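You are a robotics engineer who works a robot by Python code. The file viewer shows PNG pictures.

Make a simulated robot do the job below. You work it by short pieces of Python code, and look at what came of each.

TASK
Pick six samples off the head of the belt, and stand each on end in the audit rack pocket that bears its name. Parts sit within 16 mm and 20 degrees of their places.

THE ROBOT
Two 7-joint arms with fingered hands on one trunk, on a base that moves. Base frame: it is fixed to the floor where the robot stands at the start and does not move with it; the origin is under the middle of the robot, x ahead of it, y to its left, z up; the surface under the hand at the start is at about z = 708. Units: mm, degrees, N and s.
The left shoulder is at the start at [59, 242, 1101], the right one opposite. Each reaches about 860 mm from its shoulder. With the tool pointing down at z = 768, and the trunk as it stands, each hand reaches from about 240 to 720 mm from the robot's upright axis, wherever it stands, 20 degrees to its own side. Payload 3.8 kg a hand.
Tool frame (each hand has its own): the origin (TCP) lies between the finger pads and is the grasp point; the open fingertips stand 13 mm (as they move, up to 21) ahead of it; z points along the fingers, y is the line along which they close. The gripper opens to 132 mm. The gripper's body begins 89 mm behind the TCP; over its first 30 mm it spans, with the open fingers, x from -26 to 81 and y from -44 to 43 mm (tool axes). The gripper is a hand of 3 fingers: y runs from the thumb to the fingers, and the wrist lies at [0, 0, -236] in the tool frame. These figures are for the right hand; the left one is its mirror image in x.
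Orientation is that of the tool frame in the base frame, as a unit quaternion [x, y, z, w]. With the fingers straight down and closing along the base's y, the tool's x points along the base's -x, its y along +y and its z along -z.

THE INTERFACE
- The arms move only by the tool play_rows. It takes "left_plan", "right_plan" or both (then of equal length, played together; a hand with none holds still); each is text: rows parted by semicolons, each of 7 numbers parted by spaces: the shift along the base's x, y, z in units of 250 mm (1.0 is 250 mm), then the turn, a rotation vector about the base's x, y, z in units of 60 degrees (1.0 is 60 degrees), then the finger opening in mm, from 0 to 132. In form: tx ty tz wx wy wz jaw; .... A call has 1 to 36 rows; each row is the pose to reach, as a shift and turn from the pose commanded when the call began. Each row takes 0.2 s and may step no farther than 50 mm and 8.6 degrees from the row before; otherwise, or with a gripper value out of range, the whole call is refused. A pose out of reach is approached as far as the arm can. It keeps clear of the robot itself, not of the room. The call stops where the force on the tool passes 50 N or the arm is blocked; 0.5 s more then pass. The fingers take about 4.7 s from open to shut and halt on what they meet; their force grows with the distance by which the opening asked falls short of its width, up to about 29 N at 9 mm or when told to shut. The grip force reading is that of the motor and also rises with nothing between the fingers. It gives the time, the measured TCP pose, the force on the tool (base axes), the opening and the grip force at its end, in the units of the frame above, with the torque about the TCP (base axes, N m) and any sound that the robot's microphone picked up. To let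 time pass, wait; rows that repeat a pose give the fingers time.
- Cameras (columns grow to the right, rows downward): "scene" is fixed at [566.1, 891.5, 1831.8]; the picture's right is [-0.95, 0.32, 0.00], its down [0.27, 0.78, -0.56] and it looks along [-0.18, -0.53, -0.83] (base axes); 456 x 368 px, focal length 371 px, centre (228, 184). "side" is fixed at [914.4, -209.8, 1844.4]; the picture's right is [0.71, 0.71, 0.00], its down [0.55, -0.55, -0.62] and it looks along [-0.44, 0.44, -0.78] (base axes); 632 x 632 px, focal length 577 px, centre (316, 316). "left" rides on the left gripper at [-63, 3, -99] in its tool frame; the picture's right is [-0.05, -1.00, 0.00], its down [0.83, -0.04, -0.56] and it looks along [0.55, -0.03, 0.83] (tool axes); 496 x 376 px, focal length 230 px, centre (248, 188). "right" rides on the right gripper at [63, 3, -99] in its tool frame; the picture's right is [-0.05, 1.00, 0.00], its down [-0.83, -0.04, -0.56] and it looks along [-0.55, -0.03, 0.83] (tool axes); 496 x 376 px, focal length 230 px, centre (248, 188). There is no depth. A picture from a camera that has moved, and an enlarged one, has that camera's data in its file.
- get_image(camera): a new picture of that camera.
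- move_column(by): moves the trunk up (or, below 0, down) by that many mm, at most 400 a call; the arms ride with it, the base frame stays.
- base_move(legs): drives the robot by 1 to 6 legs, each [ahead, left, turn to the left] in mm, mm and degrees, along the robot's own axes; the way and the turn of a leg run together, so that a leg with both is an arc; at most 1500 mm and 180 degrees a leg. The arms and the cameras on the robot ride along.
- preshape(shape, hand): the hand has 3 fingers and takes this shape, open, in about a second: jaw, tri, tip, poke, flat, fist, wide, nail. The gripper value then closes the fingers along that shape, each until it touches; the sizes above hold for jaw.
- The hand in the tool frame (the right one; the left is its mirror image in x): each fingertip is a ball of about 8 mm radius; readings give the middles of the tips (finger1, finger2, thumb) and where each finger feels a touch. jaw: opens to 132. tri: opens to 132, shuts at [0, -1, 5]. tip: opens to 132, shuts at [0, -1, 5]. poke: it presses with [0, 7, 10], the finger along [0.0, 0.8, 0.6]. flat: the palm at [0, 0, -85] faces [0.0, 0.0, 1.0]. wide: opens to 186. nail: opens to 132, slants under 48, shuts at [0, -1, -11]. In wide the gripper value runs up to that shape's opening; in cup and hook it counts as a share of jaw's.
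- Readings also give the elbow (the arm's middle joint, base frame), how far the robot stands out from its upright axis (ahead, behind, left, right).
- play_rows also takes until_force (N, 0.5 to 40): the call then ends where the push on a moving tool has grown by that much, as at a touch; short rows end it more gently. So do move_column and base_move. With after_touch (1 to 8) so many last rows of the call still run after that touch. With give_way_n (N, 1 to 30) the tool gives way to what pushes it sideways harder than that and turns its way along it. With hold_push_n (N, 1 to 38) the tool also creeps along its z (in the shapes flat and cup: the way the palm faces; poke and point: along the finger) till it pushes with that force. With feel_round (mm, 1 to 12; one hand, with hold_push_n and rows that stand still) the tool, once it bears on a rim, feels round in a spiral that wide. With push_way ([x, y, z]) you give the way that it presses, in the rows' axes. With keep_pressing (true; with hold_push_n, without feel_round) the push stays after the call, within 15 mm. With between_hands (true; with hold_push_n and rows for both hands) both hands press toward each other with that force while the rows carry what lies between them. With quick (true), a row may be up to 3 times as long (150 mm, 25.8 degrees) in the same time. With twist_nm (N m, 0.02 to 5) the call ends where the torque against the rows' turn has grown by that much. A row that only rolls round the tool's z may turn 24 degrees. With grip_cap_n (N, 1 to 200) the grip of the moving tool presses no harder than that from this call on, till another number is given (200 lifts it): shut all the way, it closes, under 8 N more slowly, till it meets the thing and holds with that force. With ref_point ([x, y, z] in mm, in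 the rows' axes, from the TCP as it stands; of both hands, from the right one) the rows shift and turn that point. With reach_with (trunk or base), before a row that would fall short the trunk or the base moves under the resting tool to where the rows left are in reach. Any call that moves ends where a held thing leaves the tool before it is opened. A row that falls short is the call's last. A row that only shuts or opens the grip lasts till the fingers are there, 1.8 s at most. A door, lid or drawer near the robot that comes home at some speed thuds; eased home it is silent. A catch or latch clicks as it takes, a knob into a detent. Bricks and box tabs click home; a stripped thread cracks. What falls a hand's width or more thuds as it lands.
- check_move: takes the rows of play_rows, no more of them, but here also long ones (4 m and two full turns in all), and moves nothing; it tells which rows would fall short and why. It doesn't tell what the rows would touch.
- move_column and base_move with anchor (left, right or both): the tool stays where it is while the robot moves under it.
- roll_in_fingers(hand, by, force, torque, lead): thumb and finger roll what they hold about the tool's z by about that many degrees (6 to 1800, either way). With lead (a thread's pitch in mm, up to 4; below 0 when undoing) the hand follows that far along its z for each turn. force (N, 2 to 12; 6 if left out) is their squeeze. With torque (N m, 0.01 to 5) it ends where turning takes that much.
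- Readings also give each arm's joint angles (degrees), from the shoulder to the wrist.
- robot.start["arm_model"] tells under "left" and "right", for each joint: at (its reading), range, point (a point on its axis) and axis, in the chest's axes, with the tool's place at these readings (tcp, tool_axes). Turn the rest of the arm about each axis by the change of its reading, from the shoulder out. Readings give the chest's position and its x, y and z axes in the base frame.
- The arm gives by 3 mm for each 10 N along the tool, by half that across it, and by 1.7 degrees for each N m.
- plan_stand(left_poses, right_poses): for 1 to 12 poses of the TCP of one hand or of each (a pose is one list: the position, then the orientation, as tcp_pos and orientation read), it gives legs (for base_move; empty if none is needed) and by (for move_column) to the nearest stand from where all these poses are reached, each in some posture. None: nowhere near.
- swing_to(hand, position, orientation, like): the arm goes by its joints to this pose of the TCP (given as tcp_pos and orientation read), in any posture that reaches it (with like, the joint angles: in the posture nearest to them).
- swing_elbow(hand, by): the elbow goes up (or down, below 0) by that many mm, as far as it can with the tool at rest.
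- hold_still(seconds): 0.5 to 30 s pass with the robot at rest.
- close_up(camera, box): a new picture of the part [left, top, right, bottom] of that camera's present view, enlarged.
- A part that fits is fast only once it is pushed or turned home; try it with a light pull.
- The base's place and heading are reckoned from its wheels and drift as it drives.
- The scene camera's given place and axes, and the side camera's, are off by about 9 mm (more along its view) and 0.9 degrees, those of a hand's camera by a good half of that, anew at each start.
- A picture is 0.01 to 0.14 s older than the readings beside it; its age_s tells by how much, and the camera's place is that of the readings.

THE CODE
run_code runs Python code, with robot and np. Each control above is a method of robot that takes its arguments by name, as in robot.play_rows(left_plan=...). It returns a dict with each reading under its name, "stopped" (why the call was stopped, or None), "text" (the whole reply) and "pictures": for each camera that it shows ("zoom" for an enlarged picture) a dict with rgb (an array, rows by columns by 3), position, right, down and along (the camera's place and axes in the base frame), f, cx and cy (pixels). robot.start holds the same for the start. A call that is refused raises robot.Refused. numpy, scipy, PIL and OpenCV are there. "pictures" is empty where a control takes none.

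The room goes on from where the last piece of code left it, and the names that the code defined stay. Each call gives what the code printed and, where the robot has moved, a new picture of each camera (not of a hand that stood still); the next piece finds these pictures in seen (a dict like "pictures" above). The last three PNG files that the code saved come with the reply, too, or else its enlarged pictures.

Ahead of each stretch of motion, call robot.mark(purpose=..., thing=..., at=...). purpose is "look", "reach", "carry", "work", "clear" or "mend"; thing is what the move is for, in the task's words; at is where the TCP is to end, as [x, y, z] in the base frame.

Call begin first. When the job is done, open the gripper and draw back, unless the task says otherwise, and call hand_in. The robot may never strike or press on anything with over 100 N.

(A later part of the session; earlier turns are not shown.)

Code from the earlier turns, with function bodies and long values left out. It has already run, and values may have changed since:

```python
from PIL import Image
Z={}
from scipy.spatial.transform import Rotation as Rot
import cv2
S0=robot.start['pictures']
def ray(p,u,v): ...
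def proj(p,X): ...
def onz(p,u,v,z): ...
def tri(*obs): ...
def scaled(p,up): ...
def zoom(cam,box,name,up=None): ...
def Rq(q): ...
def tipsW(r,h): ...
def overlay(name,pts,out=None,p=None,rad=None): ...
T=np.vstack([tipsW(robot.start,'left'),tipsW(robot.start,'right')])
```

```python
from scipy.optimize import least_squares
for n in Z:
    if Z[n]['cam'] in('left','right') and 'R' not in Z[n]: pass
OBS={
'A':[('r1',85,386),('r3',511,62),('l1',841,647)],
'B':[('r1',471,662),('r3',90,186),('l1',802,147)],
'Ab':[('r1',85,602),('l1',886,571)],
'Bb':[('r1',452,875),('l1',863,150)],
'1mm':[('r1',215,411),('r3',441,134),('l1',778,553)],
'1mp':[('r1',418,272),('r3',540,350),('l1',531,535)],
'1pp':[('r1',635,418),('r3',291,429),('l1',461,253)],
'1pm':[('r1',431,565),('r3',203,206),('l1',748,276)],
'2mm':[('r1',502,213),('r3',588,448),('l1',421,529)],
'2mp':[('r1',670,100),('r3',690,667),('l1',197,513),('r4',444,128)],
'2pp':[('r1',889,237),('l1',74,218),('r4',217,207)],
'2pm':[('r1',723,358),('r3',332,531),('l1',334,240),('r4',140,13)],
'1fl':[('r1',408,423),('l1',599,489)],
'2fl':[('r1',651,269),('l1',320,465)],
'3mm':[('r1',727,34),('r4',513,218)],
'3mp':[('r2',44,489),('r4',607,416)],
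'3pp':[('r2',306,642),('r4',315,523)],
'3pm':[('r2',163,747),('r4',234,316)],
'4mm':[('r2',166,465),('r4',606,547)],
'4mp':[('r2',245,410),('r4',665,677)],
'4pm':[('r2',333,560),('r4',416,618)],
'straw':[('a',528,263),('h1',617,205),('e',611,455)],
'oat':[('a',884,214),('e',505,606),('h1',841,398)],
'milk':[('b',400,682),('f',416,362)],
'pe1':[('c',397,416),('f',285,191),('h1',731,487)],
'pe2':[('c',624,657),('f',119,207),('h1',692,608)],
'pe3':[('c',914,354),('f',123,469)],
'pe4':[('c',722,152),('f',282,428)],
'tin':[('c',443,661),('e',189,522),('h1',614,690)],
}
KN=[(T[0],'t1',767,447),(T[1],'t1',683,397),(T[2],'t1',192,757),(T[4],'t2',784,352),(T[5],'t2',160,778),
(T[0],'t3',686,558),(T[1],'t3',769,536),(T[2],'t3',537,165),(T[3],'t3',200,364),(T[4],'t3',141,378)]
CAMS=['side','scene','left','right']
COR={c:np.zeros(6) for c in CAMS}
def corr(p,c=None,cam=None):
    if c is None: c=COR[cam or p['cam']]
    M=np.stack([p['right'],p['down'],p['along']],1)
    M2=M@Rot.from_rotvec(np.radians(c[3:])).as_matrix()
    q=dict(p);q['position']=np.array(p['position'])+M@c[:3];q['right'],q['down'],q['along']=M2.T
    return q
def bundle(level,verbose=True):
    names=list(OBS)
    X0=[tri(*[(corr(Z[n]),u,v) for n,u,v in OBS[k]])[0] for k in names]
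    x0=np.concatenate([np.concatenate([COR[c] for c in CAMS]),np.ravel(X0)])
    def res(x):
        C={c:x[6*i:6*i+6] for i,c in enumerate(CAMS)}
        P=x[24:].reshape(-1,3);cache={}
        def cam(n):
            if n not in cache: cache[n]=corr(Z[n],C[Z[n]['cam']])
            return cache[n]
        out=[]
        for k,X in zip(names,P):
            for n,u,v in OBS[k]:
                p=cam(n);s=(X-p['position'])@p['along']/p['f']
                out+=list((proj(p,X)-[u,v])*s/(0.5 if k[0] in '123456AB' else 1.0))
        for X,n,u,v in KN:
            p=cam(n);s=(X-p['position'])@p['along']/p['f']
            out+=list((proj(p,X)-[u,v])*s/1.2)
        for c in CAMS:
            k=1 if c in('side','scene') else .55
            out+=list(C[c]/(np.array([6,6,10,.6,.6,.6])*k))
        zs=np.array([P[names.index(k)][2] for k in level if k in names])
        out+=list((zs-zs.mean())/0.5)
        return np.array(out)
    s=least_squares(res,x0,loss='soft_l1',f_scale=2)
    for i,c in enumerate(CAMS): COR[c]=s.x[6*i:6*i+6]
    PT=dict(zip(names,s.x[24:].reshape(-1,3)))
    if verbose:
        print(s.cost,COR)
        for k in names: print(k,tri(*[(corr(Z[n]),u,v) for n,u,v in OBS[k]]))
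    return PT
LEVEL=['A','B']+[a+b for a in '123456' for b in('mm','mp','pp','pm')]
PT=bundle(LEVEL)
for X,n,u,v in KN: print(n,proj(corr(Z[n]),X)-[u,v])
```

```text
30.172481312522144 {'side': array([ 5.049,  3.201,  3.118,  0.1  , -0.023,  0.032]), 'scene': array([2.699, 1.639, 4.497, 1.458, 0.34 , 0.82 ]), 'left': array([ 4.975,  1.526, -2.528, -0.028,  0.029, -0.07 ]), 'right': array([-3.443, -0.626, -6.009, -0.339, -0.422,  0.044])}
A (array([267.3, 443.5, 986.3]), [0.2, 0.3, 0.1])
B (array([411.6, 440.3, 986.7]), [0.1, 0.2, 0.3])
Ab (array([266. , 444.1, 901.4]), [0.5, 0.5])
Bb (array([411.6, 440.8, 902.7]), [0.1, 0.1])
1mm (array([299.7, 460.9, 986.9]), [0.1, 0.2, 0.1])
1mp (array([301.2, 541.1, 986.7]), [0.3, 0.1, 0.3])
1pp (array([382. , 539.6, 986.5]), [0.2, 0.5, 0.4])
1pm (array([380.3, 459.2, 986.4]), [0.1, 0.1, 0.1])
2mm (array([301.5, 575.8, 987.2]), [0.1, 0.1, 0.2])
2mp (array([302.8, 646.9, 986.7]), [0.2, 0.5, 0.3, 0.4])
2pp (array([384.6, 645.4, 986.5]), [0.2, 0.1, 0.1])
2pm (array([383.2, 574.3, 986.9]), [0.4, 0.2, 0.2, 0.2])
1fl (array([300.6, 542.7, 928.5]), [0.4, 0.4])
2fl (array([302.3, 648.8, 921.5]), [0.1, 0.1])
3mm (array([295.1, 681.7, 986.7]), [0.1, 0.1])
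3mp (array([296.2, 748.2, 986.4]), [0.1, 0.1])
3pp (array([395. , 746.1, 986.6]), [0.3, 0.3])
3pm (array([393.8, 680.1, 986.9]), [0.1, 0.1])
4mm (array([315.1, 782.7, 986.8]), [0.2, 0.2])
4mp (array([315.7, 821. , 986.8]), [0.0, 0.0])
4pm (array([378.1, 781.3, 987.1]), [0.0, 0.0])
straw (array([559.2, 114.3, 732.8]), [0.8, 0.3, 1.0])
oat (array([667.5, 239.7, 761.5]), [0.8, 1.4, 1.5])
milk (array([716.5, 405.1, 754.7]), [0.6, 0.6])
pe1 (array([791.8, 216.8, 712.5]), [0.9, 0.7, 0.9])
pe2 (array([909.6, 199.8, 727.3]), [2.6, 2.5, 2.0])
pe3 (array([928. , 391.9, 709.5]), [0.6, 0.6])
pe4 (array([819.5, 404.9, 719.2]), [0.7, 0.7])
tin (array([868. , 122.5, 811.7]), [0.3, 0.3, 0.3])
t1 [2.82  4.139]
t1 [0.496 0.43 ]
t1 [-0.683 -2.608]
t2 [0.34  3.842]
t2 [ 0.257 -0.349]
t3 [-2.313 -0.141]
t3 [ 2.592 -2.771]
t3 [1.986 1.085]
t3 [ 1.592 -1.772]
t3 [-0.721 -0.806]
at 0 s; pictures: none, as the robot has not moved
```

```python
ZT=986.7
def P(n,u,v,z): return onz(corr(Z[n]),u,v,z).round(1)
PK={}
for i in '123': PK[int(i)]=np.array([PT[i+k] for k in('mm','mp','pp','pm')])
PK[4]=np.array([P('r2',*uv,ZT) for uv in[(166,465),(245,410),(412,504),(333,560)]])
PK[5]=np.array([P('r2',*uv,ZT) for uv in[(266,333),(392,248),(664,392),(537,484)]])
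PK[6]=np.array([P('r2',*uv,ZT) for uv in[(425,184),(485,144),(827,320),(768,363)]])
for i,c in PK.items():
    print(i,c.mean(0),'dx',np.linalg.norm(c[2]+c[3]-c[0]-c[1])/2,'dy',np.linalg.norm(c[1]+c[2]-c[0]-c[3])/2)
print(P('r2',503,113,ZT),P('r2',878,308,ZT))
def depth(n,u,v,X):
    o,d=ray(corr(Z[n]),u,v);t=(X[:2]-o[:2])@d[:2]/(d[:2]@d[:2]);return o+t*d
print(depth('r3',427,221,PT['1mm']),depth('r3',563,534,PT['2mm']),depth('r4',478,293,PT['3mm']),depth('r4',571,590,PT['4mm']))
print(depth('r1',408,423,PT['1mp']),depth('r1',651,269,PT['2mp']))
def ortho(p,z,x0,x1,y0,y1,s,name,grid=50):
    # picture: up = +x, left = +y
    ys=np.arange(y1,y0,-1/s);xs=np.arange(x1,x0,-1/s)
    Y,X=np.meshgrid(ys,xs)
    uv=proj(p,np.stack([X,Y,np.full_like(X,z)],-1)).astype(np.float32)-0.5
    im=cv2.remap(p['rgb'],uv[...,0],uv[...,1],cv2.INTER_CUBIC)
    ov=im.copy()
    for x in range(int(np.ceil(x0/grid)*grid),int(x1),grid):
        r=int((x1-x)*s);cv2.line(ov,(0,r),(im.shape[1],r),(0,255,255),1);cv2.putText(im,str(x),(0,r-2),0,.4,(255,255,0));cv2.putText(ov,str(x),(0,r-2),0,.4,(255,255,0))
    for y in range(int(np.ceil(y0/grid)*grid),int(y1),grid):
        c=int((y1-y)*s);cv2.line(ov,(c,0),(c,im.shape[0]),(0,255,255),1);cv2.putText(im,str(y),(c+1,10),0,.4,(255,255,0));cv2.putText(ov,str(y),(c+1,10),0,.4,(255,255,0))
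    im=cv2.addWeighted(im,.7,ov,.3,0)
    Image.fromarray(im).save(name+'.png')
ortho(corr(S0['side'],cam='side'),735,400,1050,-250,900,1,'o1')
ortho(corr(S0['scene'],cam='scene'),735,400,1050,-250,900,1,'o2')
zoom('scene',[120,0,320,170],'g')
```

```text
1 [340.817 500.21  986.643] dx 80.76290344299427 dy 80.27074821989838
2 [343.027 610.647 986.729] dx 81.87917413911457 dy 71.0467621954893
3 [345.081 714.052 986.653] dx 98.77456340140932 dy 66.2148213338263
4 [346.8  801.35 986.7 ] dx 62.81146392180336 dy 38.1047241165713
5 [348.575 887.425 986.7  ] dx 102.97681777953713 dy 64.2621583826749
6 [350.15 970.65 986.7 ] dx 130.532218245152 dy 31.705677724975367
[ 279.1 1006.5  986.7] [ 423.5 1001.5  986.7]
[299.39  461.11  930.004] [301.357 575.981 923.353] [294.516 682.54  910.328] [314.924 783.113 929.957]
[301.352 541.183 929.864] [303.294 647.318 923.055]
at 0 s; pictures: o1.png, o2.png, g.png
```

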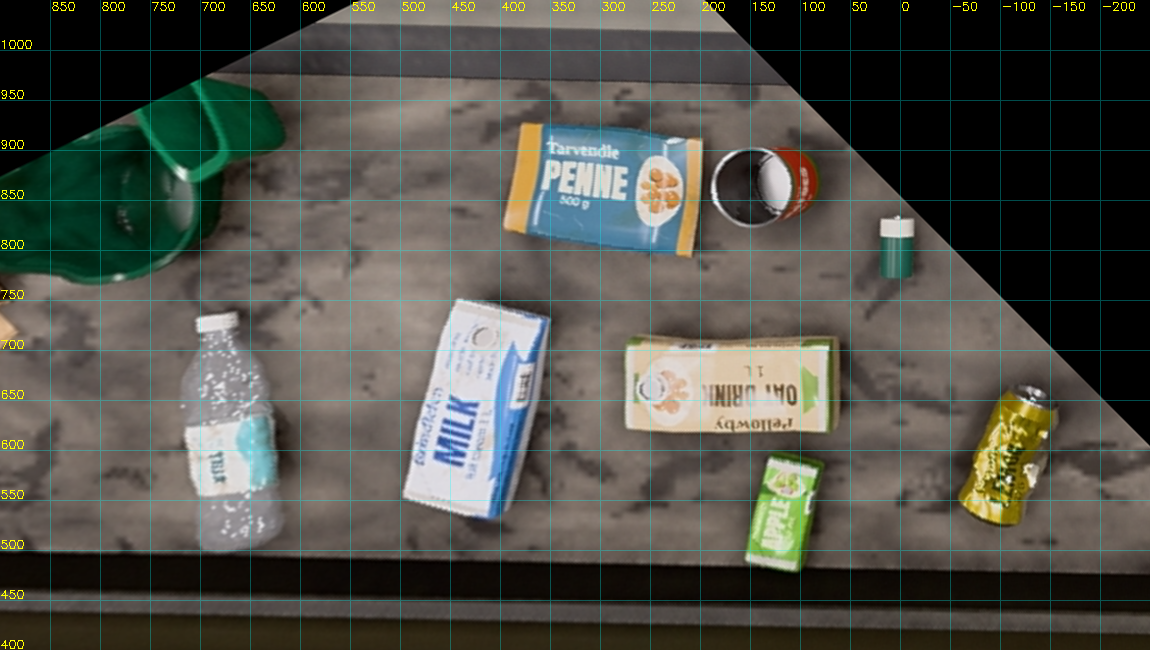

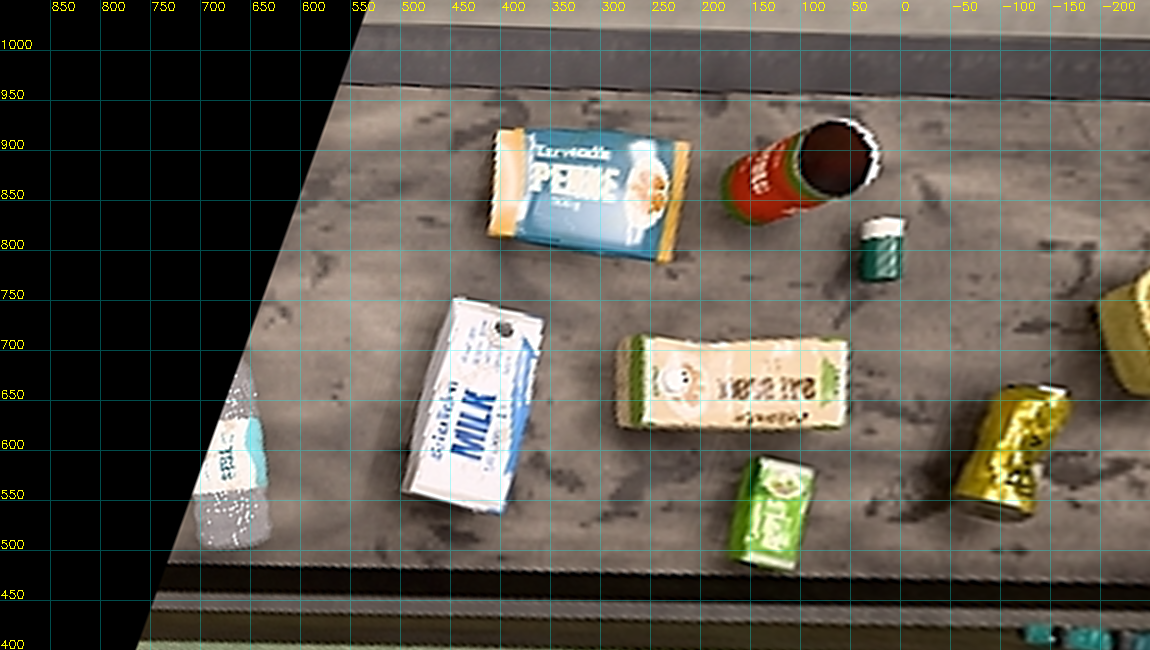

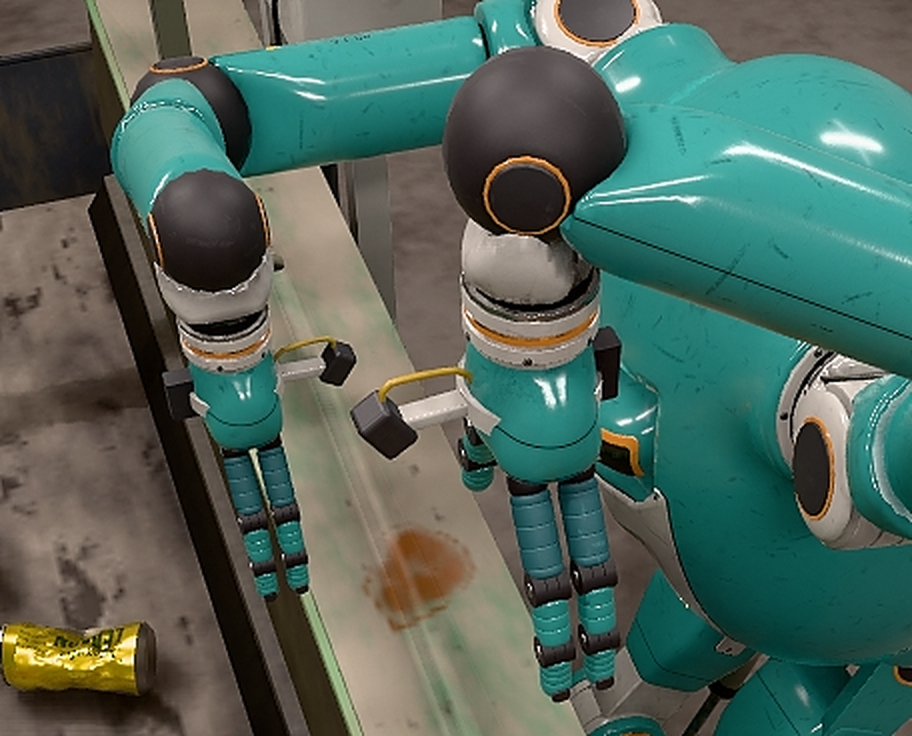

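```python
zoom('scene',[190,0,456,260],'g1',2.5)
zoom('side',[0,130,300,430],'g2')
zoom('left',[200,60,496,300],'g3')
def pose(z,y):
    z=np.array(z,float);z/=np.linalg.norm(z);y=np.array(y,float);y-=z*(y@z);y/=np.linalg.norm(y)
    return np.stack([np.cross(y,z),y,z],1)
def Q(R): return [float(a) for a in Rot.from_matrix(R).as_quat()]
for nm,pos,R in [('tin down',[868,122,790],pose([0,0,-1],[0,1,0])),('tin45',[868,122,790],pose([1,0,-1],[0,1,0])),('bag',[860,300,722],pose([0,0,-1],[1,0,0])),('bag45',[860,280,722],pose([0,1,-1],[1,0,0])),('p6',[350,970,1100],pose([0,1,-1],[1,0,0]))]:
    for h in('left','right'):
        try:
            r=robot.plan_stand(**{h+'_poses':[list(pos)+Q(R)]});print(nm,h,r['text'])
        except Exception as e: print(nm,h,e)
```

```text
tin down left legs: [[75.0, 0.0, 0.0], [0.0, 0.0, -60.0]]
by: 0.0
tin down right legs: [[75.0, 150.0, 0.0], [0.0, 0.0, 60.0]]
by: 0.0
tin45 left legs: [[75.0, 0.0, 0.0], [0.0, 0.0, -30.0]]
by: 0.0
tin45 right legs: [[75.0, 150.0, 0.0], [0.0, 0.0, 30.0]]
by: 0.0
bag left legs: [[150.0, 300.0, 0.0], [0.0, 0.0, -60.0]]
by: -400.0
bag right legs: [[150.0, 300.0, 0.0], [0.0, 0.0, 60.0]]
by: -400.0
bag45 left legs: [[75.0, 75.0, 0.0], [0.0, 0.0, -60.0]]
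by: -300.0
bag45 right legs: [[75.0, 75.0, 0.0], [0.0, 0.0, 60.0]]
by: -300.0
p6 left legs: [[75.0, 150.0, 0.0]]
by: 0.0
p6 right legs: [[0.0, 675.0, 0.0]]
by: 0.0
at 0 s; pictures: scene, side, g1.png, g2.png, g3.png
```

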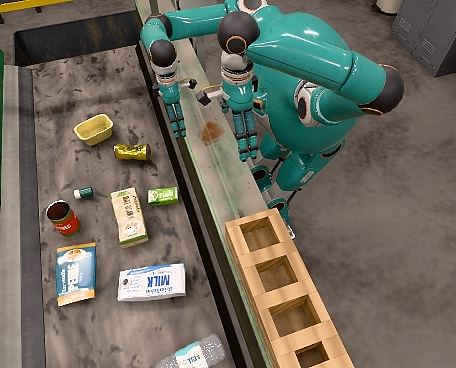

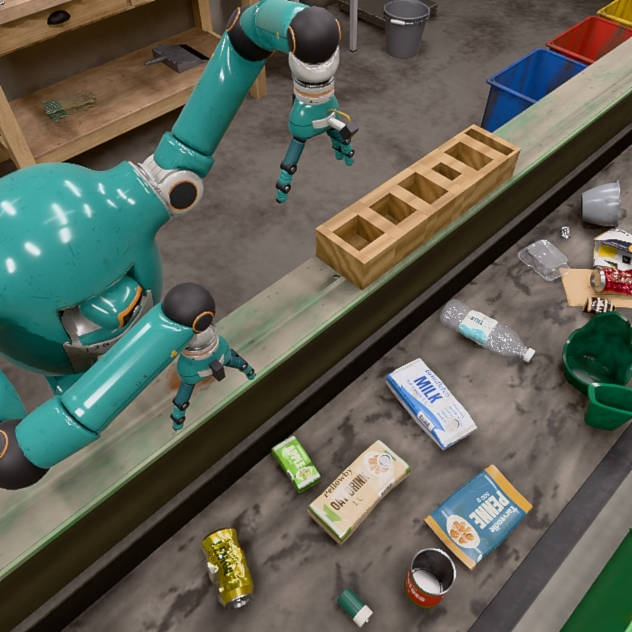

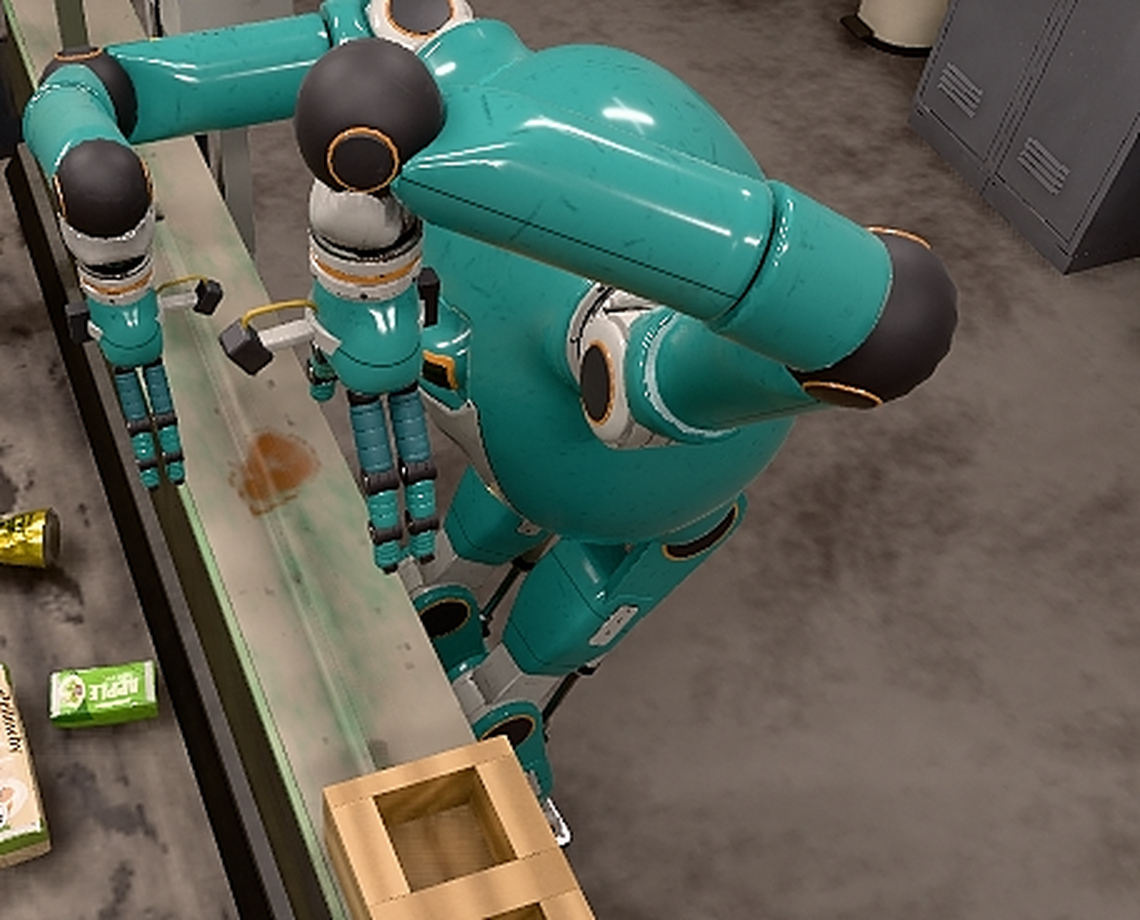

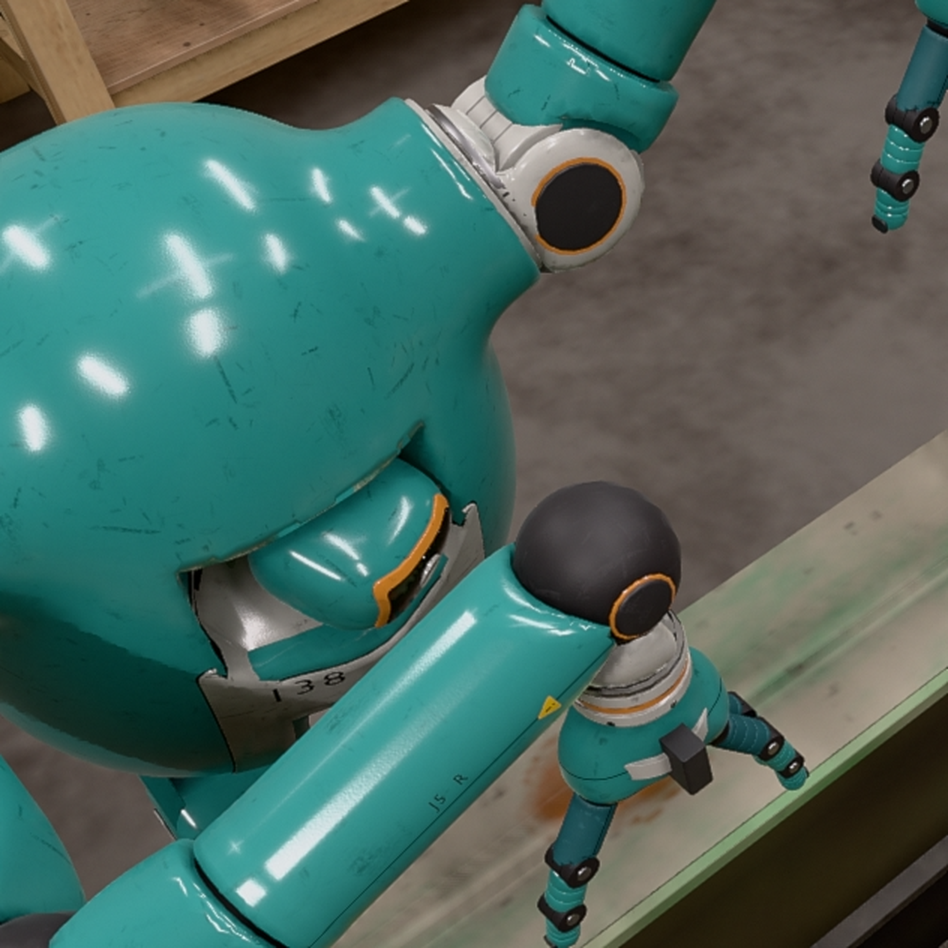

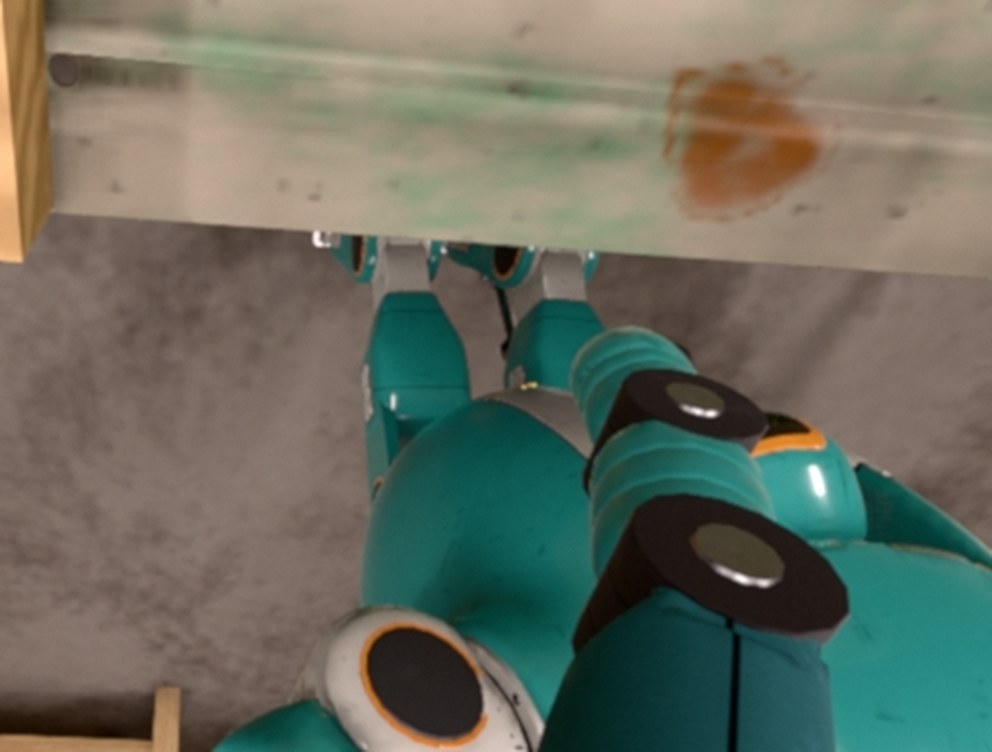

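```python
st=robot.start
CH=np.array(st['chest axes']).T; CP=np.array(st['chest position'])
sil={'g2':[(490,335),(505,375),(514,420),(517,470),(513,520),(0,715),(50,745),(100,766),(160,777),(230,773),(0,152),(50,124),(100,108),(160,103)],
'g1':[(470,460),(490,490),(520,520),(560,537),(620,545),(680,535),(730,505),(770,465),(793,420),(540,55),(590,44),(640,52),(690,85),(730,130),(765,178)],
'g3':[(363,600),(363,560),(372,500),(400,450),(440,416),(480,398),(530,387),(570,390)]}
rays=[ray(corr(Z[n]),u,v) for n in sil for u,v in sil[n]]
ts=np.arange(300,1700,3.)
def F(x,W):
    L=(W-CP)@CH; zz=(L[:,2]-x[1])/x[4]
    k=np.clip(1-x[5]*zz,.3,2)
    return (((L[:,0]-x[0]-x[6]*zz)/x[2]/k)**2+(L[:,1]/x[3]/k)**2+zz**2)**.5
def rs(x): return [200*(F(x,o+ts[:,None]*d).min()-1) for o,d in rays]+[x[5]*10,x[6]/10]
s=least_squares(rs,[0,-150,170,210,280,0.1,0]);print(s.x,np.round(s.fun,1))
EGG=s.x
g=np.stack(np.meshgrid(np.arange(-350,300,5.),np.arange(-300,300,5.),np.arange(600,1300,20.),indexing='ij'),-1).reshape(-1,3)
ins=g[F(EGG,g)<1]
for z in range(700,1250,40):
    a=ins[ins[:,2]==z]
    if len(a): print(z,a[:,0].min(),a[:,0].max(),a[:,1].max(),[round(((a[:,0]-4)*np.cos(np.radians(h))-a[:,1]*np.sin(np.radians(h))).max()) for h in(0,30,45,60,75,90)])
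L0=corr(S0['left'],cam='left');SD=corr(S0['side'],cam='side');SC=corr(S0['scene'],cam='scene')
print('ledge',onz(L0,200,128,902),onz(L0,490,147,902),onz(SD,0,510,902),onz(SD,310,259,902),'inner',onz(SD,0,578,902),onz(SD,362,297,902))
print('bench leg',onz(L0,232,280,0),onz(SD,260,97,0),'bin',onz(SD,487,80,400),onz(SD,482,125,0))
print('feet',onz(L0,280,136,0),onz(SC,294,238,0))
zoom('scene',[150,0,250,90],'g4')
zoom('right',[0,0,496,376],'g5')
```

```text
[   0.436 -187.437  191.025  205.148  296.195    0.013   -0.171] [-0.6  1.3  2.4  3.8  5.7 -4.9 -2.8 -0.1  1.2  0.3 -1.7  0.5  1.8  1.5 -6.7 -0.4  4.9  1.5 -2.5 -2.3 -2.   2.6  4.  -4.4  0.5  3.2  0.5 -3.  -1.1 -3.7 -3.7
  1.2  4.   4.   2.1 -0.8 -7.9  0.1 -0. ]
700 -200.0 15.0 110.0 [11, 26, 40, 63, 88, 110]
740 -225.0 55.0 145.0 [51, 68, 82, 103, 125, 145]
780 -240.0 90.0 170.0 [86, 98, 110, 130, 151, 170]
820 -250.0 110.0 185.0 [106, 121, 132, 151, 169, 185]
860 -250.0 130.0 195.0 [126, 139, 149, 165, 181, 195]
900 -245.0 145.0 200.0 [141, 153, 160, 175, 190, 200]
940 -240.0 155.0 200.0 [151, 162, 170, 181, 193, 205]
980 -225.0 165.0 200.0 [161, 167, 174, 183, 192, 200]
1020 -210.0 165.0 190.0 [161, 168, 174, 181, 188, 195]
1060 -190.0 165.0 180.0 [161, 165, 167, 174, 179, 180]
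1100 -165.0 155.0 165.0 [151, 156, 156, 161, 164, 165]
1140 -130.0 140.0 140.0 [136, 140, 139, 141, 142, 140]
1180 -85.0 115.0 100.0 [111, 111, 110, 108, 107, 105]
1220 20.0 30.0 5.0 [26, 25, 22, 17, 12, 5]
ledge [263.475 437.279 902.   ] [ 254.984 -133.266  902.   ] [ 310.394 -332.473  902.   ] [263.938 428.463 902.   ] inner [ 409.724 -381.301  902.   ] [422.668 427.711 902.   ]
bench leg [-1519.545   403.956     0.   ] [-1508.051  1757.255     0.   ] bin [-329.707 2187.283  400.   ] [-423.647 2436.42     0.   ]
feet [-81.653 135.198   0.   ] [-89.045 129.36    0.   ]
at 0 s; pictures: g4.png, g5.png
```

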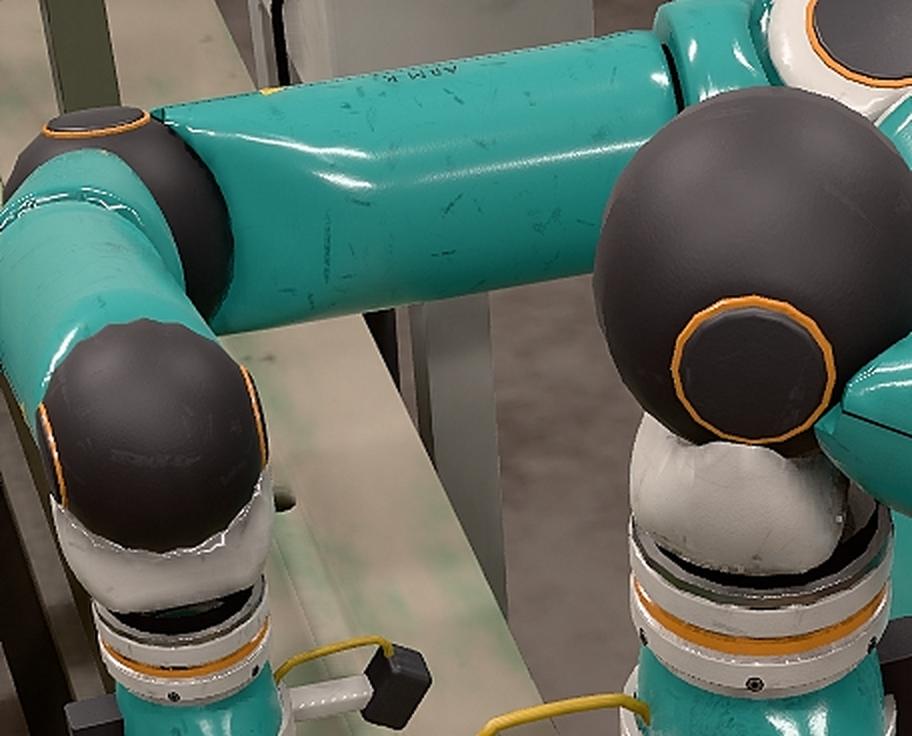

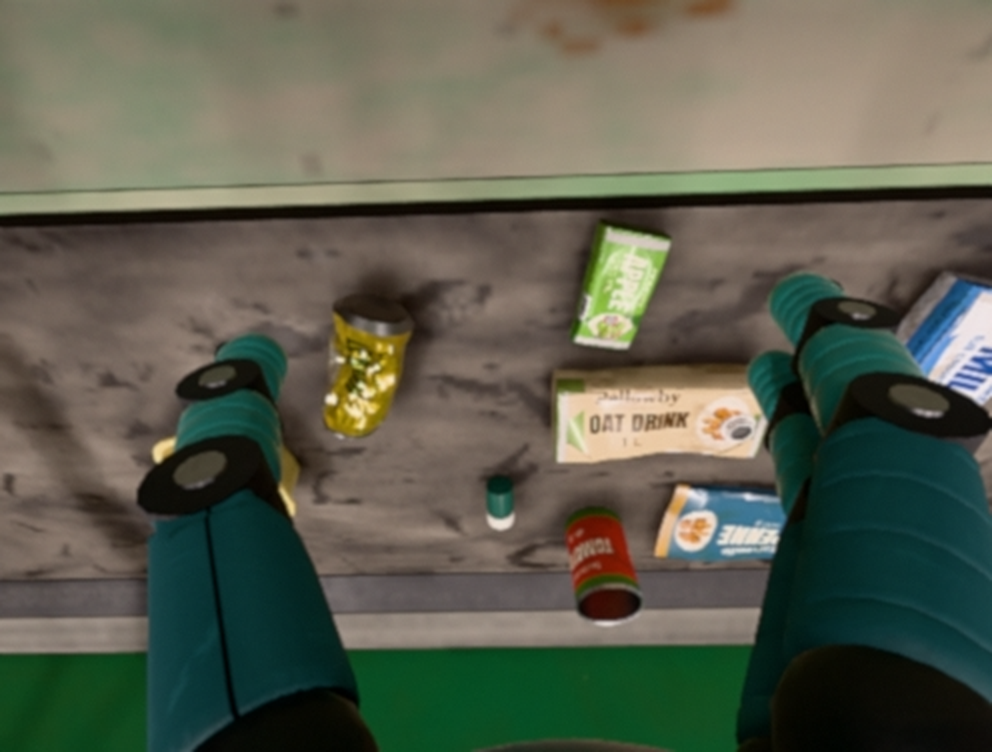

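```python
zoom('side',[418,456,538,576],'bagS')
zoom('scene',[30,236,122,310],'bagC')
zoom('right',[315,225,405,293],'bagH')
```

```text
at 0 s; pictures: bagS.png, bagC.png, bagH.png
```

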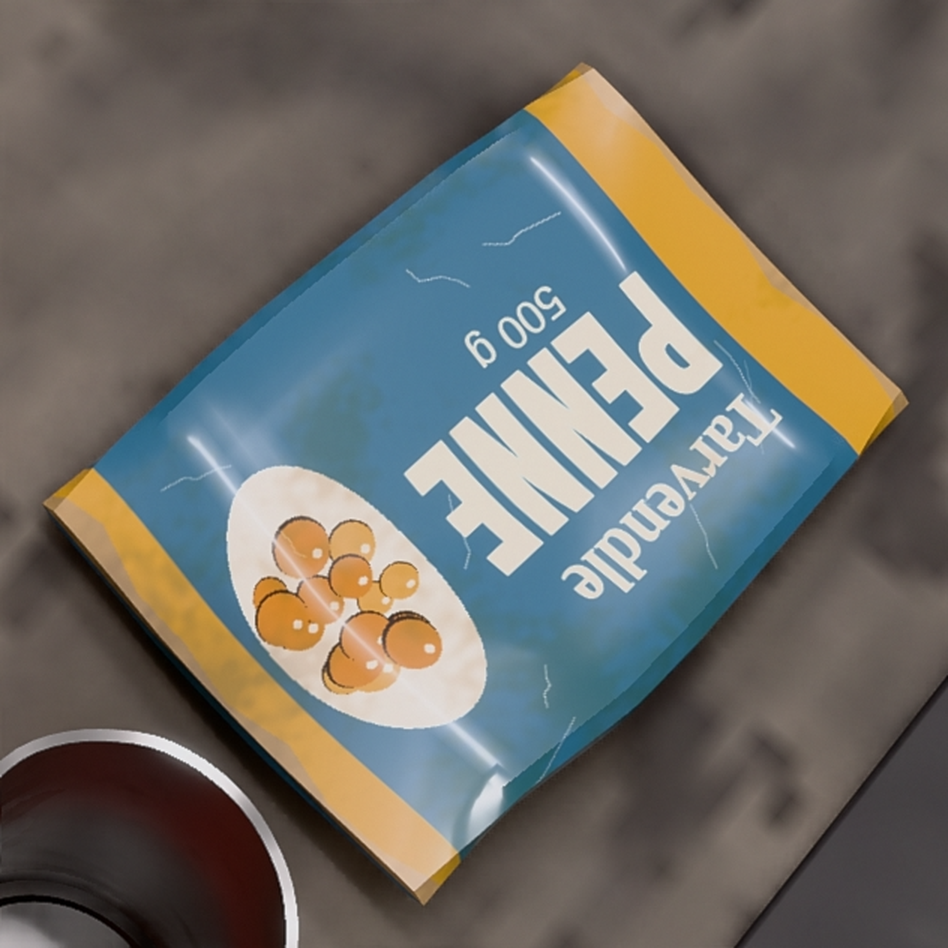

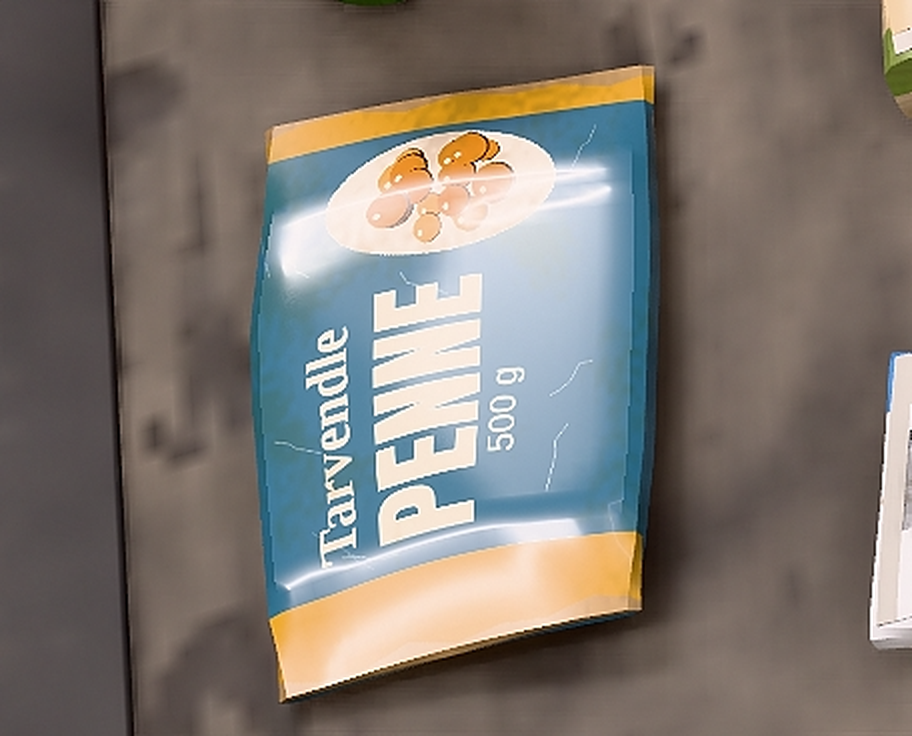

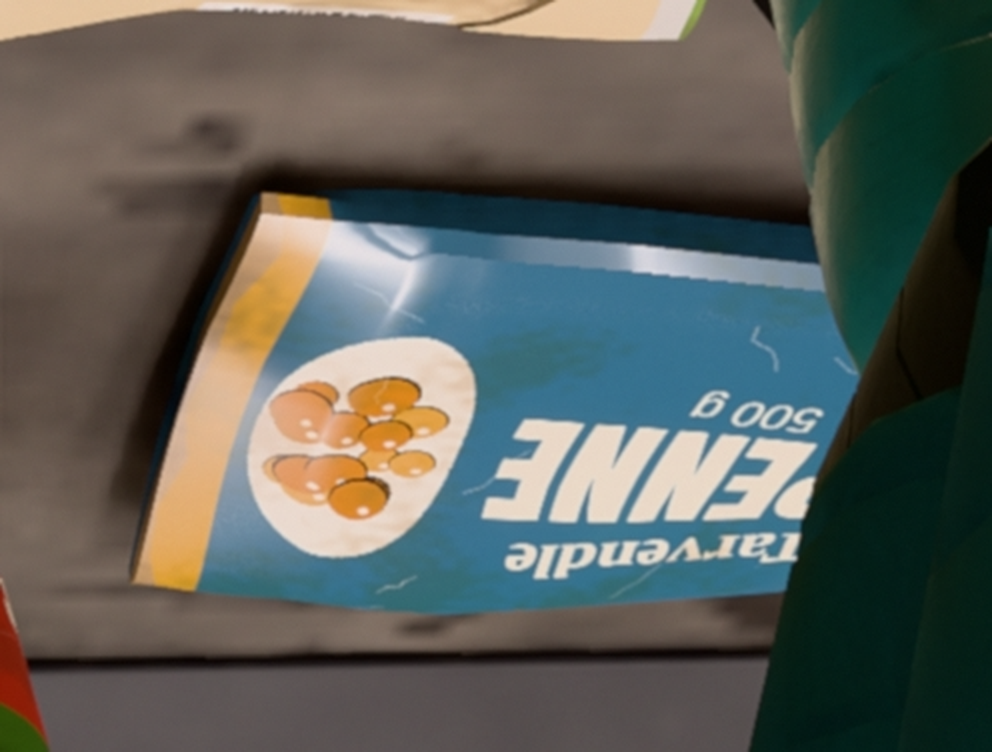

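```python
zoom('side',[378,350,486,458],'milkS')
zoom('scene',[110,250,194,318],'milkC')
zoom('right',[396,125,496,201],'milkH')
```

```text
at 0 s; pictures: milkS.png, milkC.png, milkH.png
```

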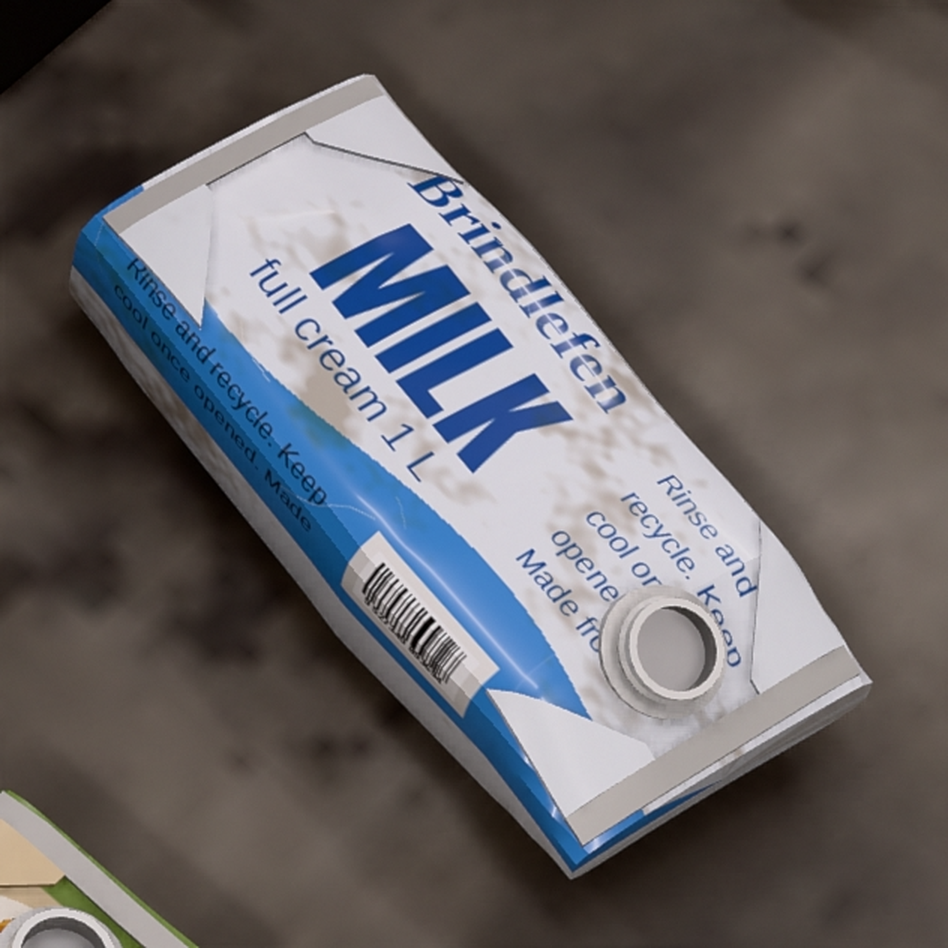

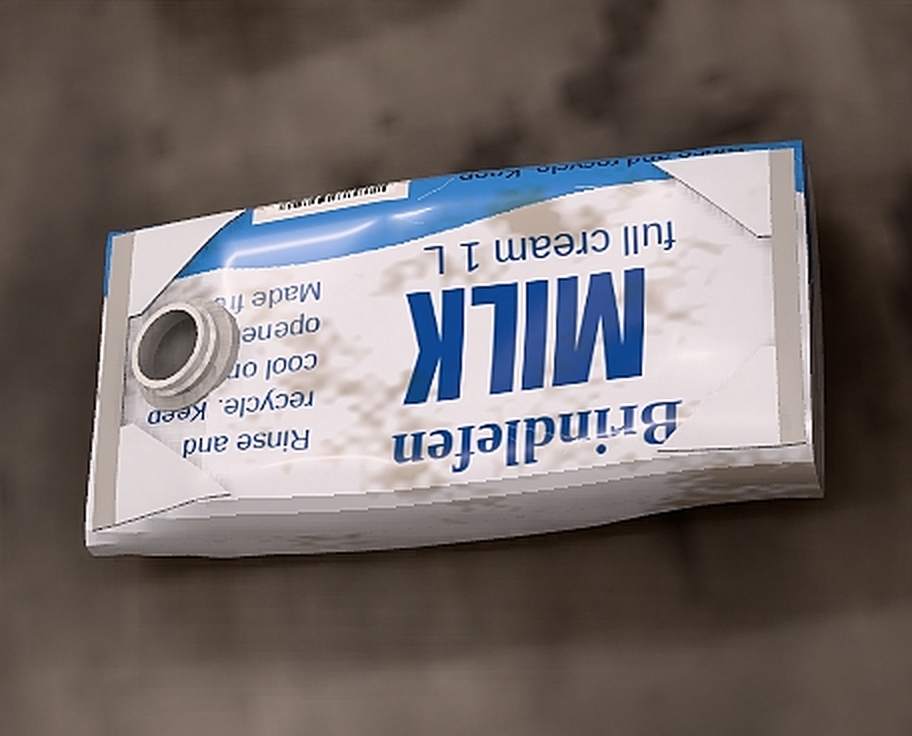

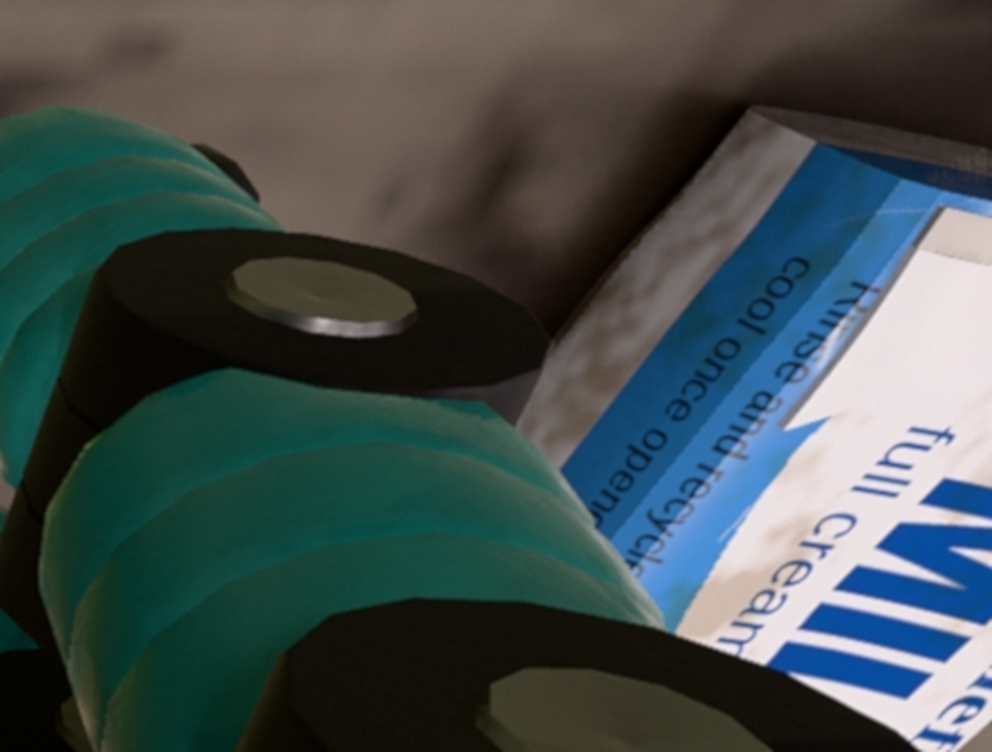

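```python
zoom('side',[300,432,418,550],'oatS')
zoom('scene',[86,183,173,253],'oatC')
zoom('right',[268,162,392,256],'oatH')
```

```text
at 0 s; pictures: oatS.png, oatC.png, oatH.png
```

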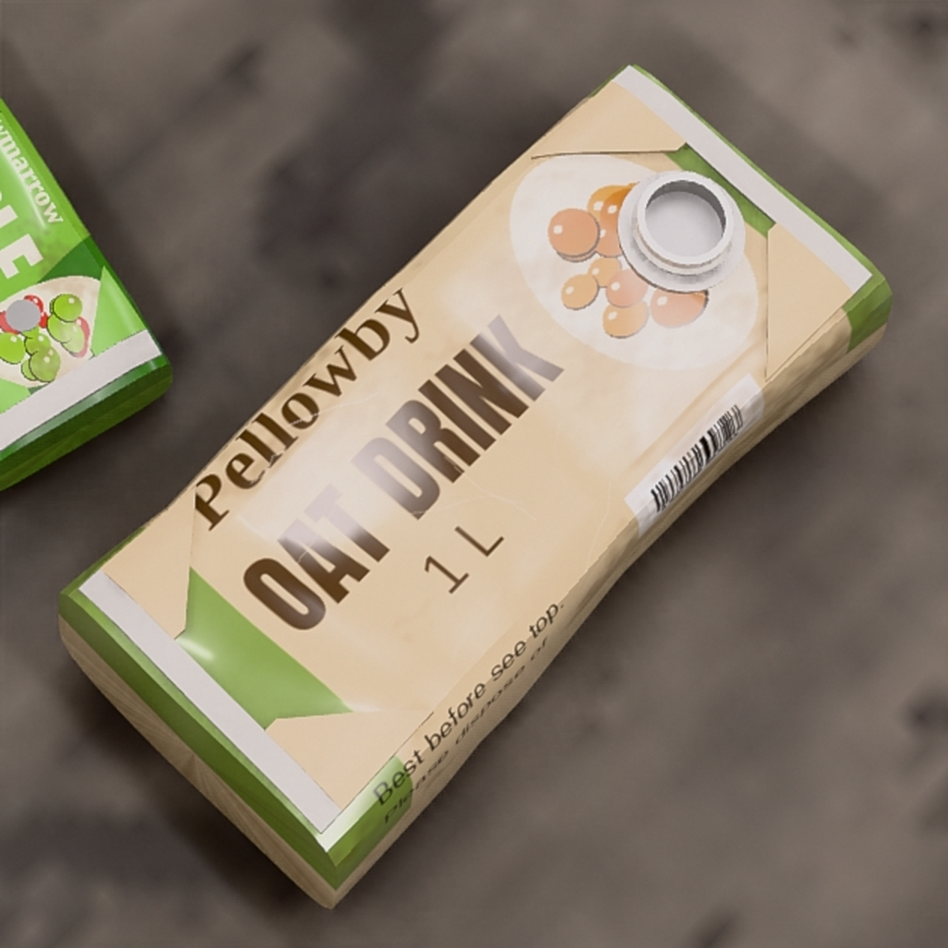

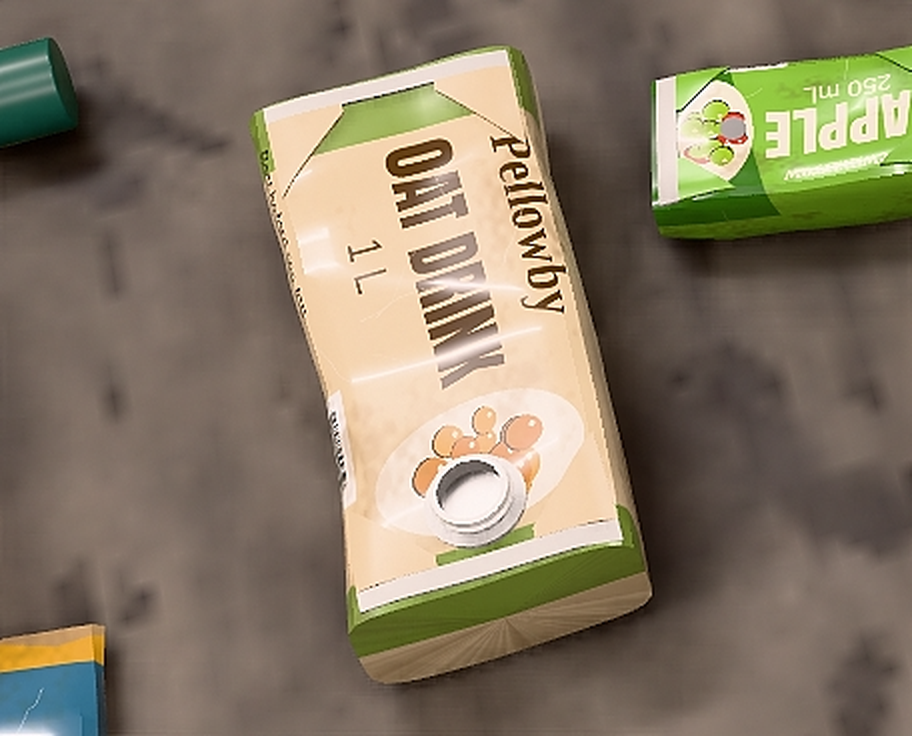

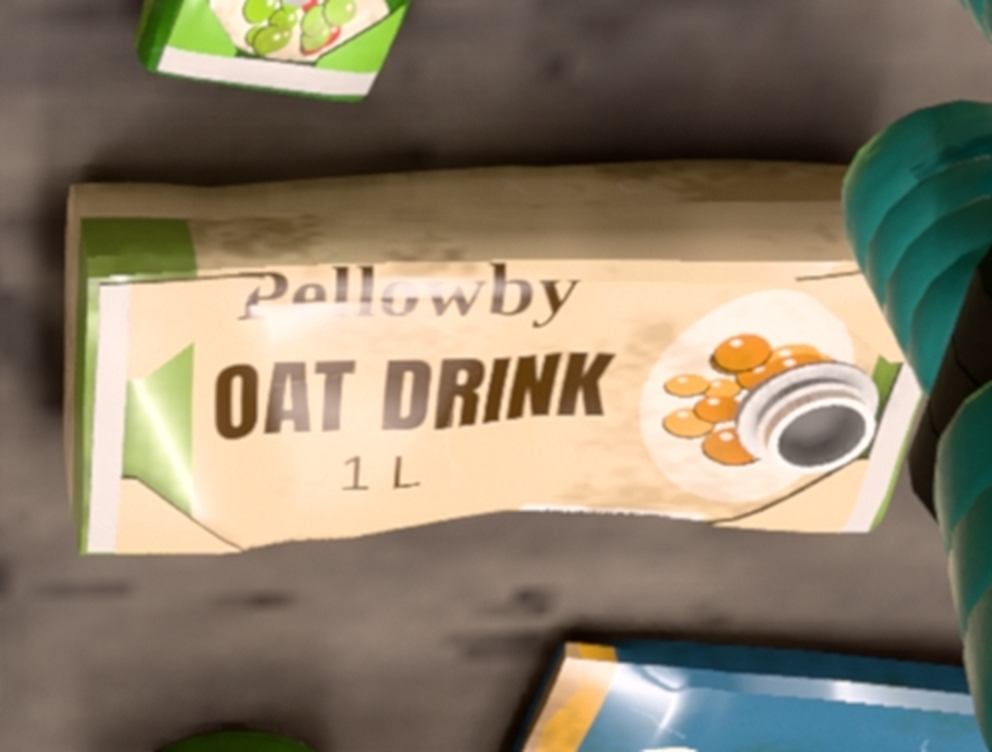

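```python
zoom('side',[256,424,336,504],'appS')
zoom('scene',[137,175,189,217],'appC')
zoom('right',[264,106,360,179],'appH')
```

```text
at 0 s; pictures: appS.png, appC.png, appH.png
```

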